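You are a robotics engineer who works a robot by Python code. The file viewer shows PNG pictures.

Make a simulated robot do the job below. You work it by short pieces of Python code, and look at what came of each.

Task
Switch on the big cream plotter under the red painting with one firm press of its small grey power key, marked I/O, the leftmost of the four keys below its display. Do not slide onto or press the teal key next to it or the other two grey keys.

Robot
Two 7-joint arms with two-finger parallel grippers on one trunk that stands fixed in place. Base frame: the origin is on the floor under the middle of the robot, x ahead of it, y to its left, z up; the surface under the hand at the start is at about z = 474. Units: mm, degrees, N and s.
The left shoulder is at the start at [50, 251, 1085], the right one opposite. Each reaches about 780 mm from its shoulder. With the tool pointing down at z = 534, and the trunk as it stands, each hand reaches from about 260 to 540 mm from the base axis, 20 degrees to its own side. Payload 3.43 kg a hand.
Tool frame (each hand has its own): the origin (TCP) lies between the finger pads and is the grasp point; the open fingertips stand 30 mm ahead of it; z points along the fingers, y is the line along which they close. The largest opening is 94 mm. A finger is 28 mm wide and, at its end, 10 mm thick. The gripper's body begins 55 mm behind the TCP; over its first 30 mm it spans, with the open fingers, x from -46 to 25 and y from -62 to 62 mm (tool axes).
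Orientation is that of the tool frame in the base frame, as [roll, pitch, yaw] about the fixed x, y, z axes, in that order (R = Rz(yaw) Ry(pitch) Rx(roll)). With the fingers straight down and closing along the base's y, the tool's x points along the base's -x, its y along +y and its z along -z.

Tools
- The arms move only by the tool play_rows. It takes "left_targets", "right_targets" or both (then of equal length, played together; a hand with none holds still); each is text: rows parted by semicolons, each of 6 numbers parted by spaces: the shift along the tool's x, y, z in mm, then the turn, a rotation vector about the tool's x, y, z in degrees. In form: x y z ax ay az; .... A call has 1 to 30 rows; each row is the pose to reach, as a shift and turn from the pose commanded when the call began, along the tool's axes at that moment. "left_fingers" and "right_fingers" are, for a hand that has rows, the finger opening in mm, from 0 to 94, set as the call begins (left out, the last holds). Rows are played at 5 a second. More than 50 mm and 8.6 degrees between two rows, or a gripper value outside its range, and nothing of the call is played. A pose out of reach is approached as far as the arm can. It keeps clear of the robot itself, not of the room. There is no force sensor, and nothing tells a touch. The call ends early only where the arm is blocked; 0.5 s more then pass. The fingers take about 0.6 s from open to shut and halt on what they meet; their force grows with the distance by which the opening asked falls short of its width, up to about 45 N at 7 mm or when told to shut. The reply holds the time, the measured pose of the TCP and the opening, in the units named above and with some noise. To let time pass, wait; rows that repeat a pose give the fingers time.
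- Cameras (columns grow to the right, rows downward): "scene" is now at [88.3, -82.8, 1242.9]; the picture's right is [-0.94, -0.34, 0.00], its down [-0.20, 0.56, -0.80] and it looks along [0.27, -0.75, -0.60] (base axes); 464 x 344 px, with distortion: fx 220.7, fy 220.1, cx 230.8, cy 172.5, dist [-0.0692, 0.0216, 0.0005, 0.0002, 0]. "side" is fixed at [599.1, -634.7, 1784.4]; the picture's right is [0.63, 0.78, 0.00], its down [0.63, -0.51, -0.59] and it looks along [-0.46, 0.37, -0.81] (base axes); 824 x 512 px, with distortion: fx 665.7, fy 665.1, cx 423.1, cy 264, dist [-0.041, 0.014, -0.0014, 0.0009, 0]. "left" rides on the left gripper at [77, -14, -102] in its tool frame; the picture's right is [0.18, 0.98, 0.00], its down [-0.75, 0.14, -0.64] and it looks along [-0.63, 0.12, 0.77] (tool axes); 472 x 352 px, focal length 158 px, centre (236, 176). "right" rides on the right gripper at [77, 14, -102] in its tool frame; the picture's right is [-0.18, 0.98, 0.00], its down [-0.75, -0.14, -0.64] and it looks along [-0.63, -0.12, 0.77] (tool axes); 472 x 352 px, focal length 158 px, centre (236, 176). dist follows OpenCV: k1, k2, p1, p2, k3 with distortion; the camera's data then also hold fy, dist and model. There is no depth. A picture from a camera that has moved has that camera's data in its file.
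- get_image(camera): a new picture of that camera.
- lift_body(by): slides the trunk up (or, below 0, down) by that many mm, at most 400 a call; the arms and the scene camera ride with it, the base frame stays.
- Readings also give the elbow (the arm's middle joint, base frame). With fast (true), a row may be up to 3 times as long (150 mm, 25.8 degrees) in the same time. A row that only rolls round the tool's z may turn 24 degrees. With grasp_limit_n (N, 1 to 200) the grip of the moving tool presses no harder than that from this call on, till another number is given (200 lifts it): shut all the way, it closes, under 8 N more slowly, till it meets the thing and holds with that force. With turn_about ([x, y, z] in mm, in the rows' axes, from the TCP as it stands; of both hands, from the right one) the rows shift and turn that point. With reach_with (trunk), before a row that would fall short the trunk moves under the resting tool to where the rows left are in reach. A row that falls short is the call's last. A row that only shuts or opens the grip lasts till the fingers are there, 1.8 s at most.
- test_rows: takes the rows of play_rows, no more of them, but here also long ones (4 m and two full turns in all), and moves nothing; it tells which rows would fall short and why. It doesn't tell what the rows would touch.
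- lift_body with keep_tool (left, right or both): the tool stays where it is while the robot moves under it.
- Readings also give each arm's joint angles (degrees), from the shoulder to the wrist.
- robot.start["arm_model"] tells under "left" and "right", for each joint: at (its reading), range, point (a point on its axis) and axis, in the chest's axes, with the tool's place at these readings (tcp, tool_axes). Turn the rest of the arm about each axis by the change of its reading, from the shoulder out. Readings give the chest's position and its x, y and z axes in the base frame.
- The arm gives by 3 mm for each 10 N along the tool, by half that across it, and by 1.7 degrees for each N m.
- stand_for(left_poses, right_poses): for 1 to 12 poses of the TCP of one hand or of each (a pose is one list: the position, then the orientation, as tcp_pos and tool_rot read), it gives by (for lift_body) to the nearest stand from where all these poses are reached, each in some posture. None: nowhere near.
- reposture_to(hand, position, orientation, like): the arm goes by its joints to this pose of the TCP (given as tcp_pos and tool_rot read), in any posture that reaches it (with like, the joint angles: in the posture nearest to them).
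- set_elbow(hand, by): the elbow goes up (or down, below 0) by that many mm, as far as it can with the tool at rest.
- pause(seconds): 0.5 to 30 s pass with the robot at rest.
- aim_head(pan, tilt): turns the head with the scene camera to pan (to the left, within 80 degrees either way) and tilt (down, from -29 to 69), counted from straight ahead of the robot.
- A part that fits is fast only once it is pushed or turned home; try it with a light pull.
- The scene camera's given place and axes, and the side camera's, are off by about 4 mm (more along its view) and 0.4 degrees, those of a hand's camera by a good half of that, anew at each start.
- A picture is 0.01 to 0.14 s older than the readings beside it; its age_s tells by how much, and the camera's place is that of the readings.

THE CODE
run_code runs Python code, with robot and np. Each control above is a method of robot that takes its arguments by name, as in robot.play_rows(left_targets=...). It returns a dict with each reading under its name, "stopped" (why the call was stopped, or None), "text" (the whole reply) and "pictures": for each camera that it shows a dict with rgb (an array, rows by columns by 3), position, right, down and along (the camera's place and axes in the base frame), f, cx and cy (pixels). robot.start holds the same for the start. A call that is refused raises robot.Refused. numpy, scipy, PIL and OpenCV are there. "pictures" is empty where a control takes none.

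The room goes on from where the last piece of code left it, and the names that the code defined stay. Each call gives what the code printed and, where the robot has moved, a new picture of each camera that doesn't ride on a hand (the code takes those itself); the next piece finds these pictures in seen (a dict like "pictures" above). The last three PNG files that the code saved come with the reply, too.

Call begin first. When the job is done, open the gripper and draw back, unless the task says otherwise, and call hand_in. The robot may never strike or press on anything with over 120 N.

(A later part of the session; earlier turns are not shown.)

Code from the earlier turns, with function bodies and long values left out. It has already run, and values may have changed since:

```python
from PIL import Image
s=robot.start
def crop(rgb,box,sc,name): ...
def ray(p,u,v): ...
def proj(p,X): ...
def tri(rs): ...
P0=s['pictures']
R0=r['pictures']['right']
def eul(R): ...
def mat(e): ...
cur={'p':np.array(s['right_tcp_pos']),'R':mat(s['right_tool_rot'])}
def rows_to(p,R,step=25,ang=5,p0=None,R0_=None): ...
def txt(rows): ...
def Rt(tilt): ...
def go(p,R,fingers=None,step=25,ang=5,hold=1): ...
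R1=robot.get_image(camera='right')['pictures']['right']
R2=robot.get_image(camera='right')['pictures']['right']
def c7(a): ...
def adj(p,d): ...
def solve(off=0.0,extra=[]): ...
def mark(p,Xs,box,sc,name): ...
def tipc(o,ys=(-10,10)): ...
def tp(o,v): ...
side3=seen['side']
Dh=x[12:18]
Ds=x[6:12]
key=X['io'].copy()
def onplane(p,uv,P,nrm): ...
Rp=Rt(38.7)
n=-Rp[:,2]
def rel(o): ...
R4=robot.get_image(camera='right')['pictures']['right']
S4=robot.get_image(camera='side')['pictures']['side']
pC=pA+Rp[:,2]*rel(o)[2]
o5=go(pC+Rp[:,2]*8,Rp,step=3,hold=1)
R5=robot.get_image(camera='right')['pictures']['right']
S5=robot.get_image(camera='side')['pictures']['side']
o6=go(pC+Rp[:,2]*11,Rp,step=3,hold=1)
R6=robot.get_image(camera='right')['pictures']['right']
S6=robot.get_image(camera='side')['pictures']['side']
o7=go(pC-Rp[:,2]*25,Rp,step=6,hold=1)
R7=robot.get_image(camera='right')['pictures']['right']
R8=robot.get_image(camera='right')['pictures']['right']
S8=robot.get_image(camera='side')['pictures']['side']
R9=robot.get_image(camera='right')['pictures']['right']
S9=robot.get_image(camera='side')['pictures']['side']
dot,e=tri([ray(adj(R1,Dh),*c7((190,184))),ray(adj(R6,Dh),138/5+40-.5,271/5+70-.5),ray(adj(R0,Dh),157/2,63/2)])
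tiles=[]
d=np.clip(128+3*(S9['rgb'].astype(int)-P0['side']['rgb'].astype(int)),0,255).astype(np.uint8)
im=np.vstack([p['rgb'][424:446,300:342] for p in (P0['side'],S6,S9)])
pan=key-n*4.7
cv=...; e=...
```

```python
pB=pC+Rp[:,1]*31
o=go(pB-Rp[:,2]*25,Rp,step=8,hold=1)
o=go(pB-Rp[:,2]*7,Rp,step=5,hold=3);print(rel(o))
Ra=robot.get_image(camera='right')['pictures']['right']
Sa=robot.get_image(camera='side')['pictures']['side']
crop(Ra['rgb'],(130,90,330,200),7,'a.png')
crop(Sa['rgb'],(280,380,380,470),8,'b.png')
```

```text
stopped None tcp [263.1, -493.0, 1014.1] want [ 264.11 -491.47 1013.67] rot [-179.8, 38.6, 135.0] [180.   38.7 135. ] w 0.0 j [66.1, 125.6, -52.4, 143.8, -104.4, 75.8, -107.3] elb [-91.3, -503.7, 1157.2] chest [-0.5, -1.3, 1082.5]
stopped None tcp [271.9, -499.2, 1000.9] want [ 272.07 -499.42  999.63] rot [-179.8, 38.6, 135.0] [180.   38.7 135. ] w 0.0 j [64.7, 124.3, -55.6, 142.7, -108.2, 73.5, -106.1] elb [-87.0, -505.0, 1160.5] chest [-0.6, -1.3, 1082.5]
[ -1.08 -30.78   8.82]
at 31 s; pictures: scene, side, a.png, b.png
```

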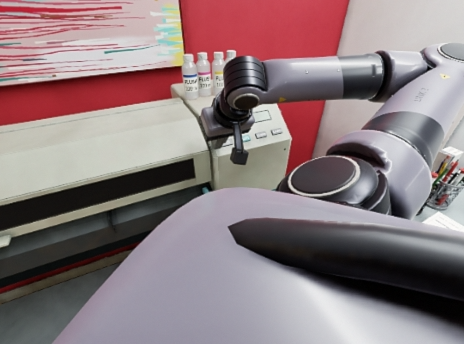

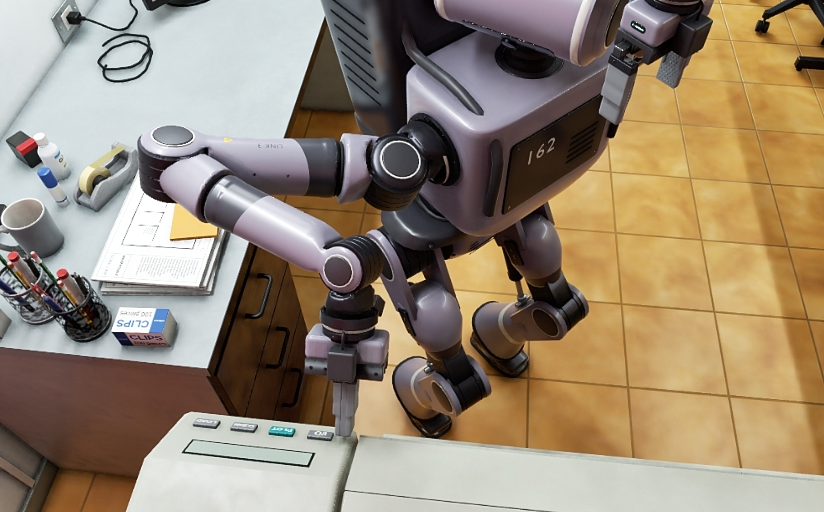

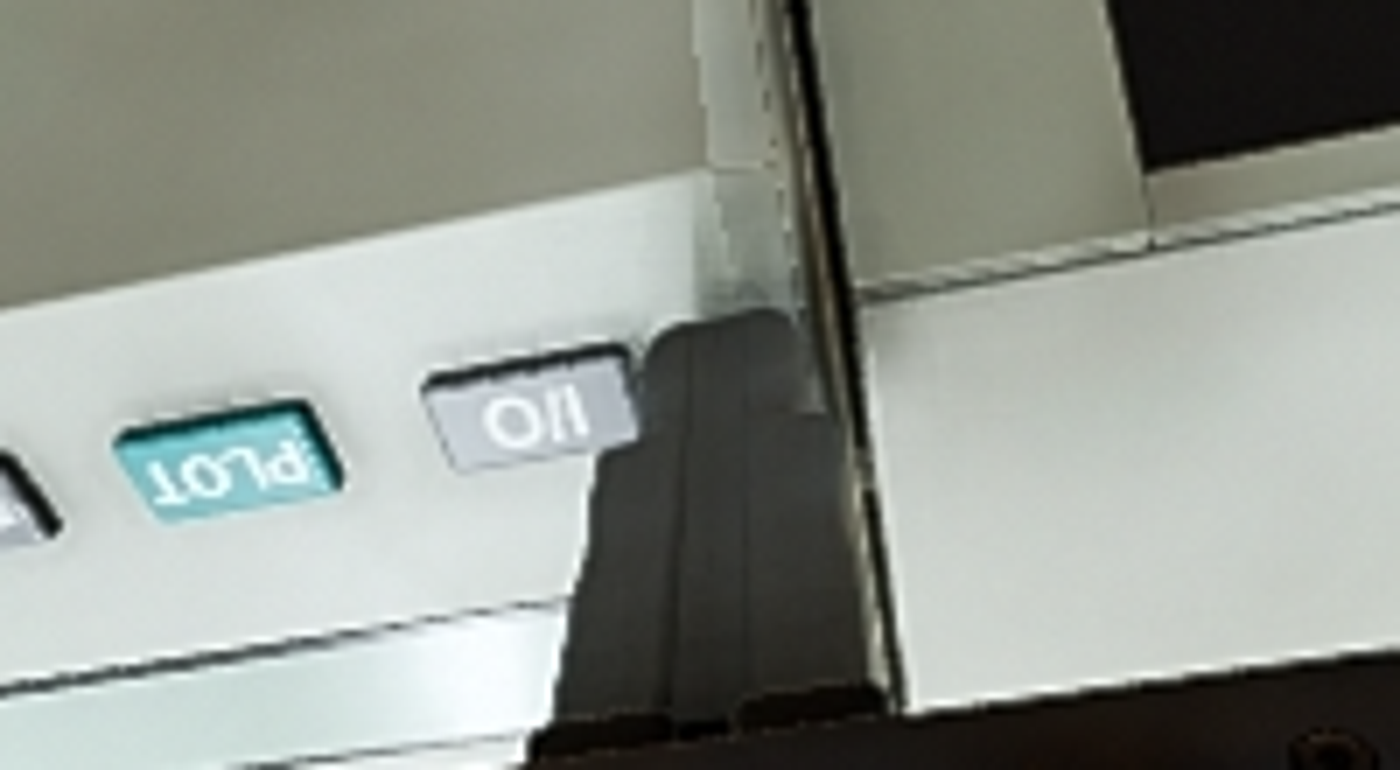

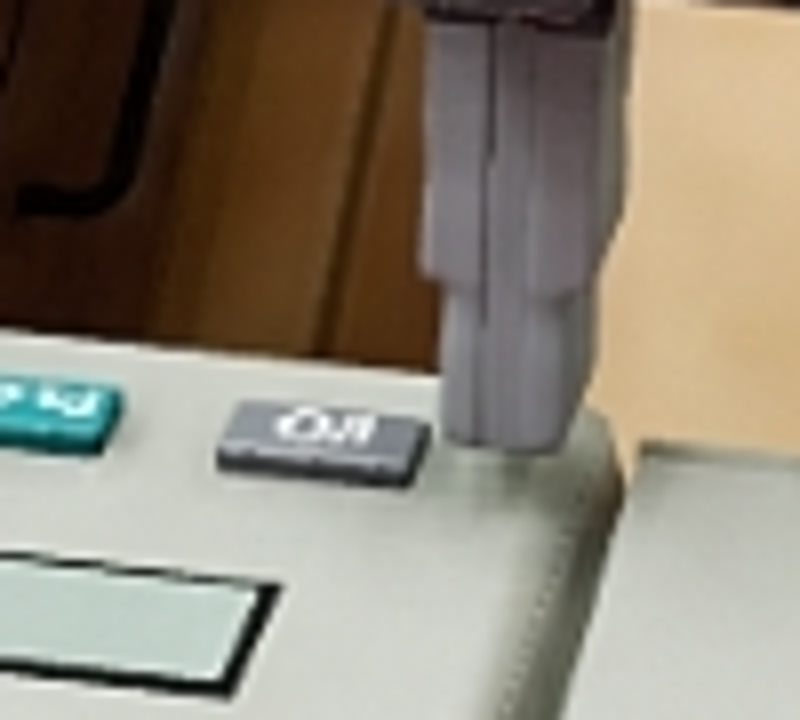

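```python
base=pB-Rp[:,2]*7+Rp[:,2]*8.82
for dz in (0,1.5,3,4.5,6):
    o=go(base+Rp[:,2]*dz,Rp,step=3,hold=2);print('   cmd',dz,'rel',rel(o), 'fixed axes',Rp.T@(key-tp(o,(0,0,30))))
    if dz+rel(o)[2]>2: break
Rb=robot.get_image(camera='right')['pictures']['right']
Sb=robot.get_image(camera='side')['pictures']['side']
ob=o
print('press',Rp.T@(key-tp(o5,(0,0,30))),Rp.T@(key-tp(o6,(0,0,30))))
o=go(base-Rp[:,2]*15,Rp,step=5,hold=1)
crop(Rb['rgb'],(130,90,330,200),7,'a.png')
crop(np.hstack([S6['rgb'][400:450,295:365],Sb['rgb'][400:450,295:365]]),(0,0,140,50),10,'b.png')
```

```text
stopped None tcp [275.8, -504.7, 993.0] want [ 275.97 -503.32  992.74] rot [-179.8, 38.6, 135.0] [180.   38.7 135. ] w 0.0 j [64.1, 123.8, -57.4, 142.1, -110.2, 72.1, -105.6] elb [-80.8, -508.9, 1160.1] chest [-0.6, -1.3, 1082.5]
   cmd 0 rel [ -0.81 -29.68  -1.51] fixed axes [ -0.82 -29.68  -1.61]
stopped None tcp [276.5, -505.8, 993.0] want [ 276.63 -503.99  991.57] rot [-179.8, 38.6, 135.0] [180.   38.7 135. ] w 0.0 j [64.0, 123.8, -57.7, 141.9, -110.5, 71.9, -105.6] elb [-80.8, -508.9, 1160.1] chest [-0.6, -1.3, 1082.5]
   cmd 1.5 rel [  0.18 -29.4   -2.3 ] fixed axes [  0.18 -29.39  -2.4 ]
stopped None tcp [277.4, -505.1, 990.9] want [ 277.29 -504.65  990.4 ] rot [-179.8, 38.6, 135.0] [180.   38.7 135. ] w 0.0 j [63.9, 123.5, -57.8, 141.8, -110.7, 71.8, -105.5] elb [-80.4, -509.4, 1157.6] chest [-0.7, -1.2, 1082.5]
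   cmd 3 rel [ -1.02 -30.54  -4.03] fixed axes [ -1.03 -30.53  -4.13]
stopped None tcp [277.4, -505.1, 990.8] want [ 277.96 -505.31  989.23] rot [-179.9, 38.7, 134.9] [180.   38.7 135. ] w 0.0 j [63.9, 123.6, -57.9, 141.8, -110.8, 71.6, -105.6] elb [-80.8, -506.6, 1161.4] chest [-0.8, -1.0, 1082.5]
   cmd 4.5 rel [ -1.08 -30.56  -4.12] fixed axes [ -1.04 -30.55  -4.21]
stopped None tcp [277.4, -505.1, 990.8] want [ 278.62 -505.98  988.06] rot [-179.8, 38.7, 134.9] [180.   38.7 135. ] w 0.0 j [63.8, 123.4, -57.9, 141.7, -110.8, 71.7, -105.5] elb [-79.2, -510.0, 1157.5] chest [0.8, 0.5, 1083.4]
   cmd 6 rel [ -1.08 -30.51  -4.07] fixed axes [ -1.04 -30.49  -4.21]
press [-1.46 -0.25 -1.52] [-1.53 -0.33 -1.68]
stopped None tcp [270.0, -497.1, 1006.0] want [ 269.34 -496.69 1004.45] rot [-179.8, 38.6, 135.0] [180.   38.7 135. ] w 0.0 j [64.8, 124.8, -54.0, 143.2, -106.7, 74.3, -106.3] elb [-86.9, -504.5, 1160.2] chest [1.2, 0.0, 1083.4]
at 36 s; pictures: scene, side, a.png, b.png
```

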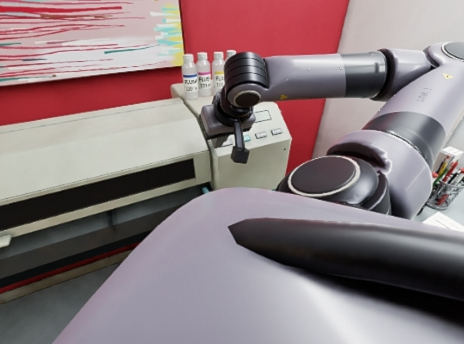

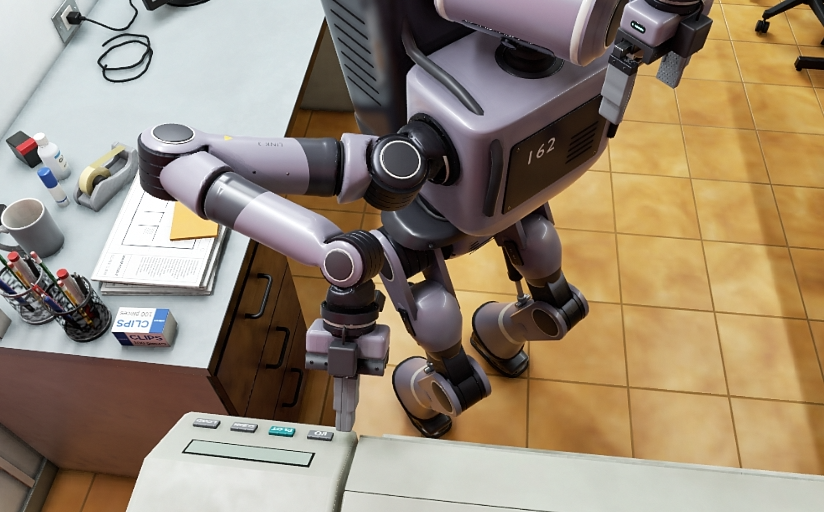

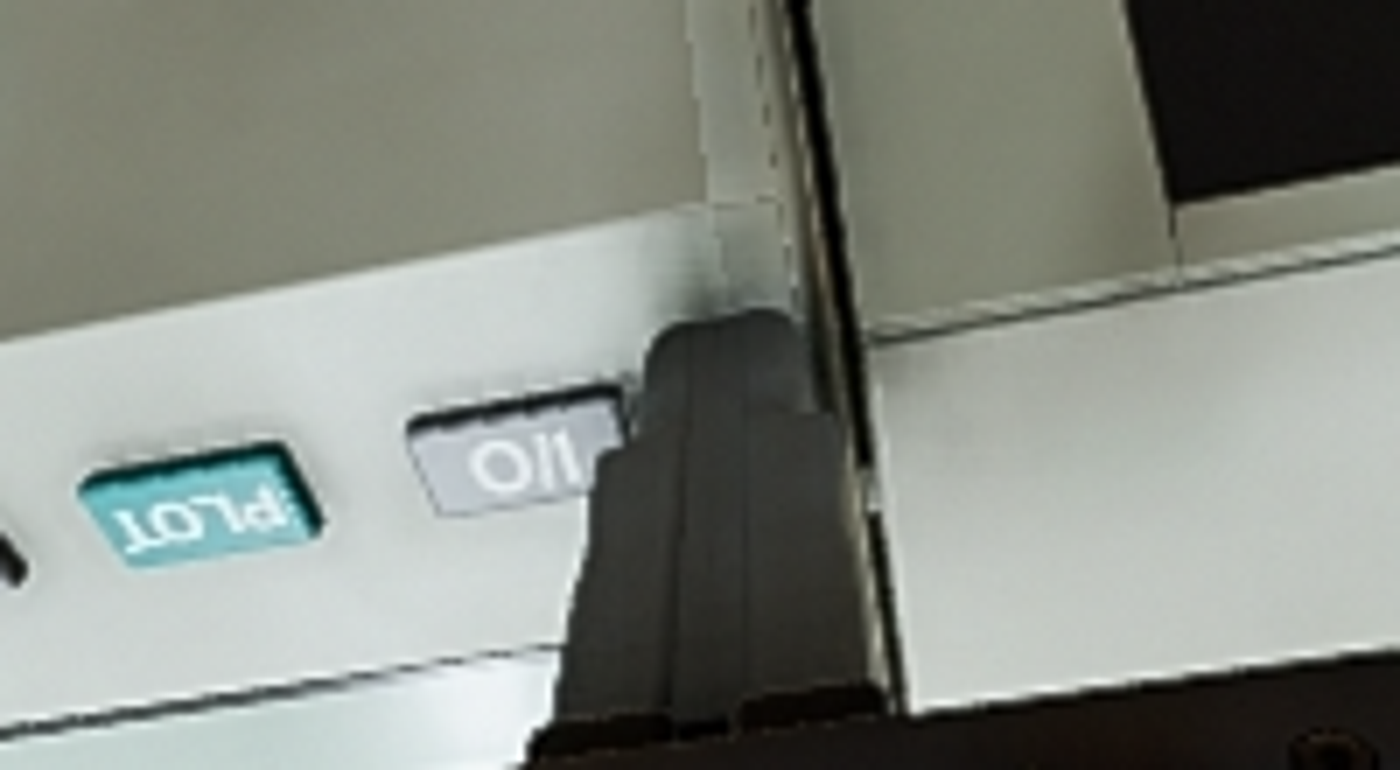

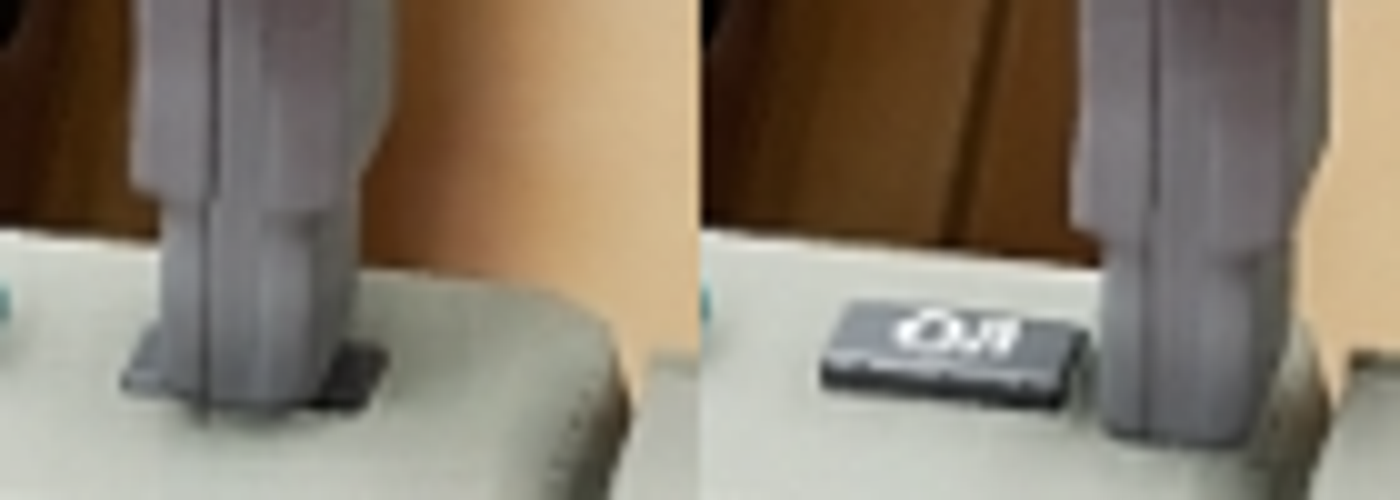

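```python
o=go(key+n*75+Rp[:,1]*15,Rt(33),step=12,ang=2,hold=0)
o=go(np.array([206.33,-475.8,1079.34]),Rt(28),step=20,ang=3,hold=1)
o=go(cur['p'],cur['R'],fingers=94,hold=4)
Rc=robot.get_image(camera='right')['pictures']['right']
crop(np.hstack([R1['rgb'][:230],Rc['rgb'][:230]]),(0,0,944,230),2,'a.png')
pS=np.array(s['right_tcp_pos']);RS=mat(s['right_tool_rot'])
t=robot.test_rows(right_targets=txt(rows_to(pS,RS)))['text'];print(t)
if 'every row' in t:
    o=go(pS,RS,hold=2)
Rd=robot.get_image(camera='right')['pictures']['right']
crop(np.hstack([R0['rgb'],Rd['rgb']]),(0,0,944,352),2,'b.png')
Cd=robot.get_image(camera='scene')['pictures']['scene']
crop(np.hstack([P0['scene']['rgb'][30:260,:310],Cd['rgb'][30:260,:310]]),(0,0,620,230),3,'c.png')
```

```text
stopped None tcp [244.4, -495.3, 1030.4] want [ 245.16 -494.97 1029.85] rot [179.7, 33.2, 134.8] [180.  33. 135.] w 0.0 j [68.6, 128.4, -49.1, 140.7, -93.0, 79.2, -115.0] elb [-104.9, -491.3, 1159.2] chest [0.5, -0.1, 1084.4]
stopped None tcp [206.2, -476.7, 1080.0] want [ 206.33 -475.8  1079.34] rot [-179.8, 28.2, 135.0] [180.  28. 135.] w 0.0 j [70.5, 132.2, -35.8, 137.8, -75.6, 90.5, -121.1] elb [-124.1, -478.8, 1162.1] chest [0.4, -0.1, 1084.4]
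stopped None tcp [206.2, -476.8, 1079.5] want [ 206.33 -475.8  1079.34] rot [-179.8, 28.2, 135.0] [180.  28. 135.] w 93.8 j [70.6, 132.2, -36.0, 137.9, -75.7, 90.4, -121.1] elb [-127.5, -478.4, 1163.3] chest [0.5, -0.1, 1084.4]
every row is in reach
stopped None tcp [295.1, -324.4, 1285.5] want [ 295.1 -324.6 1285.3] rot [-179.9, 0.2, -179.9] [ 179.9   -0.1 -179.9] w 93.8 j [2.5, 145.7, 30.7, 82.4, -31.0, 115.4, -157.8] elb [58.3, -412.4, 1338.4] chest [0.5, 0.1, 1084.5]
at 43 s; pictures: scene, side, a.png, b.png, c.png
```

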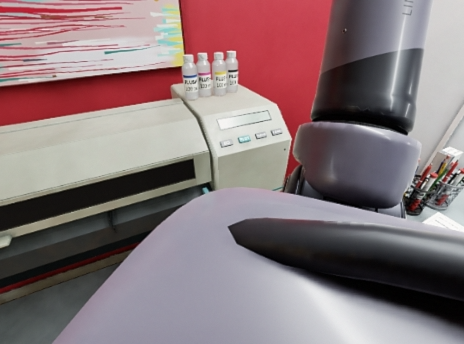

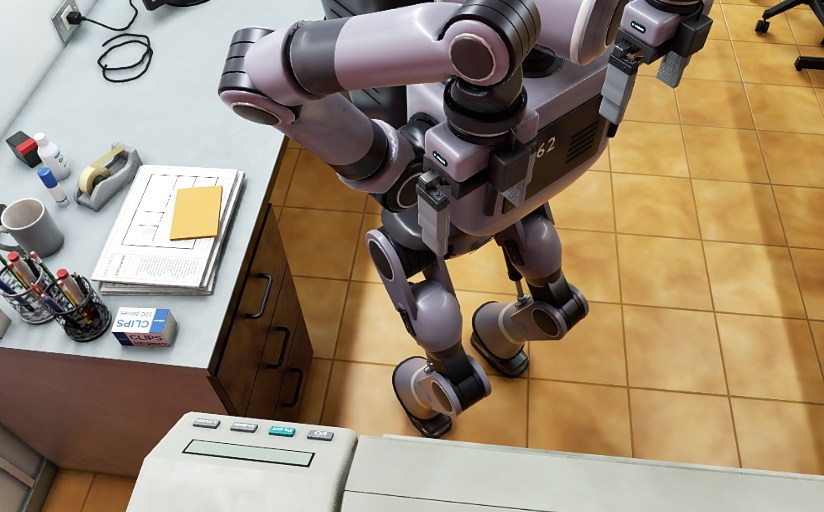

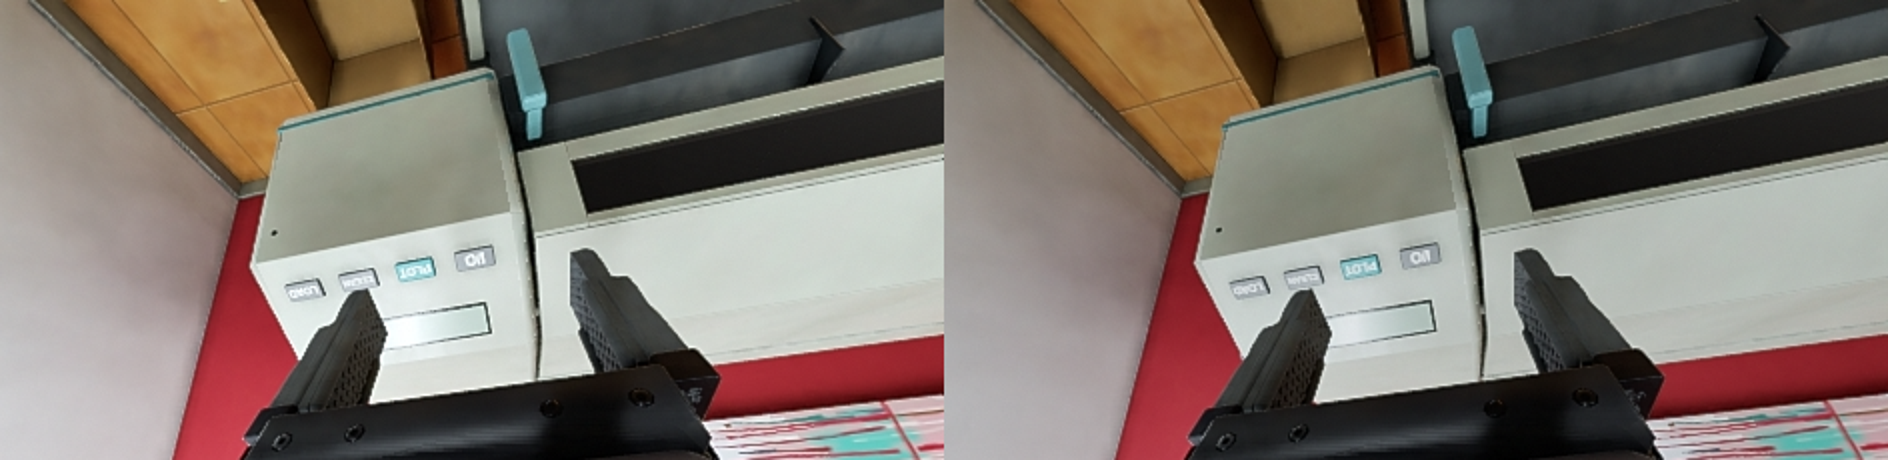

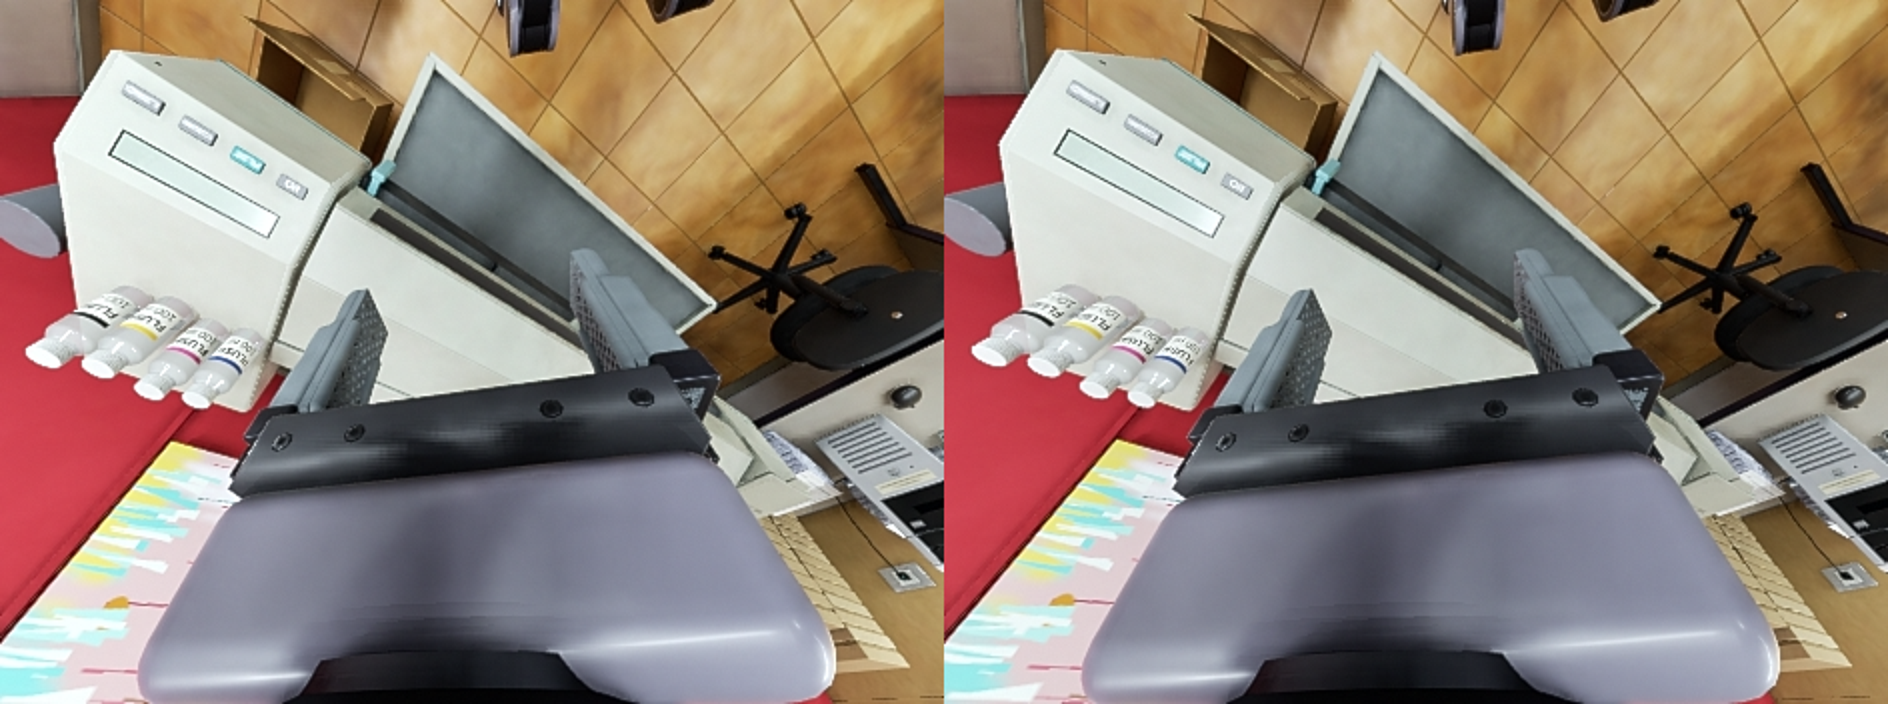

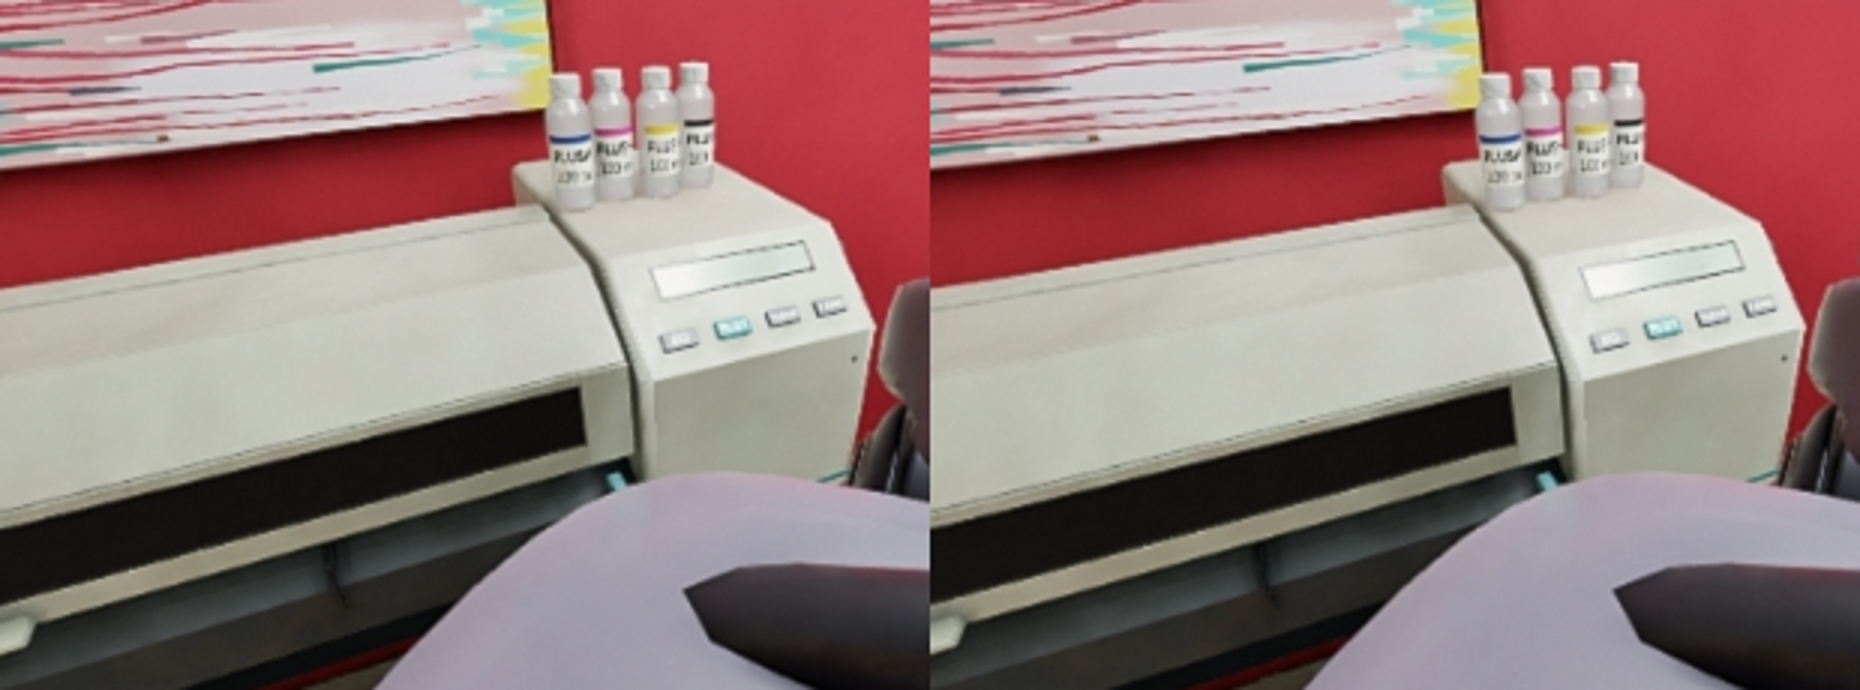

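Request:
hand_in()

```text
Handed in.
```

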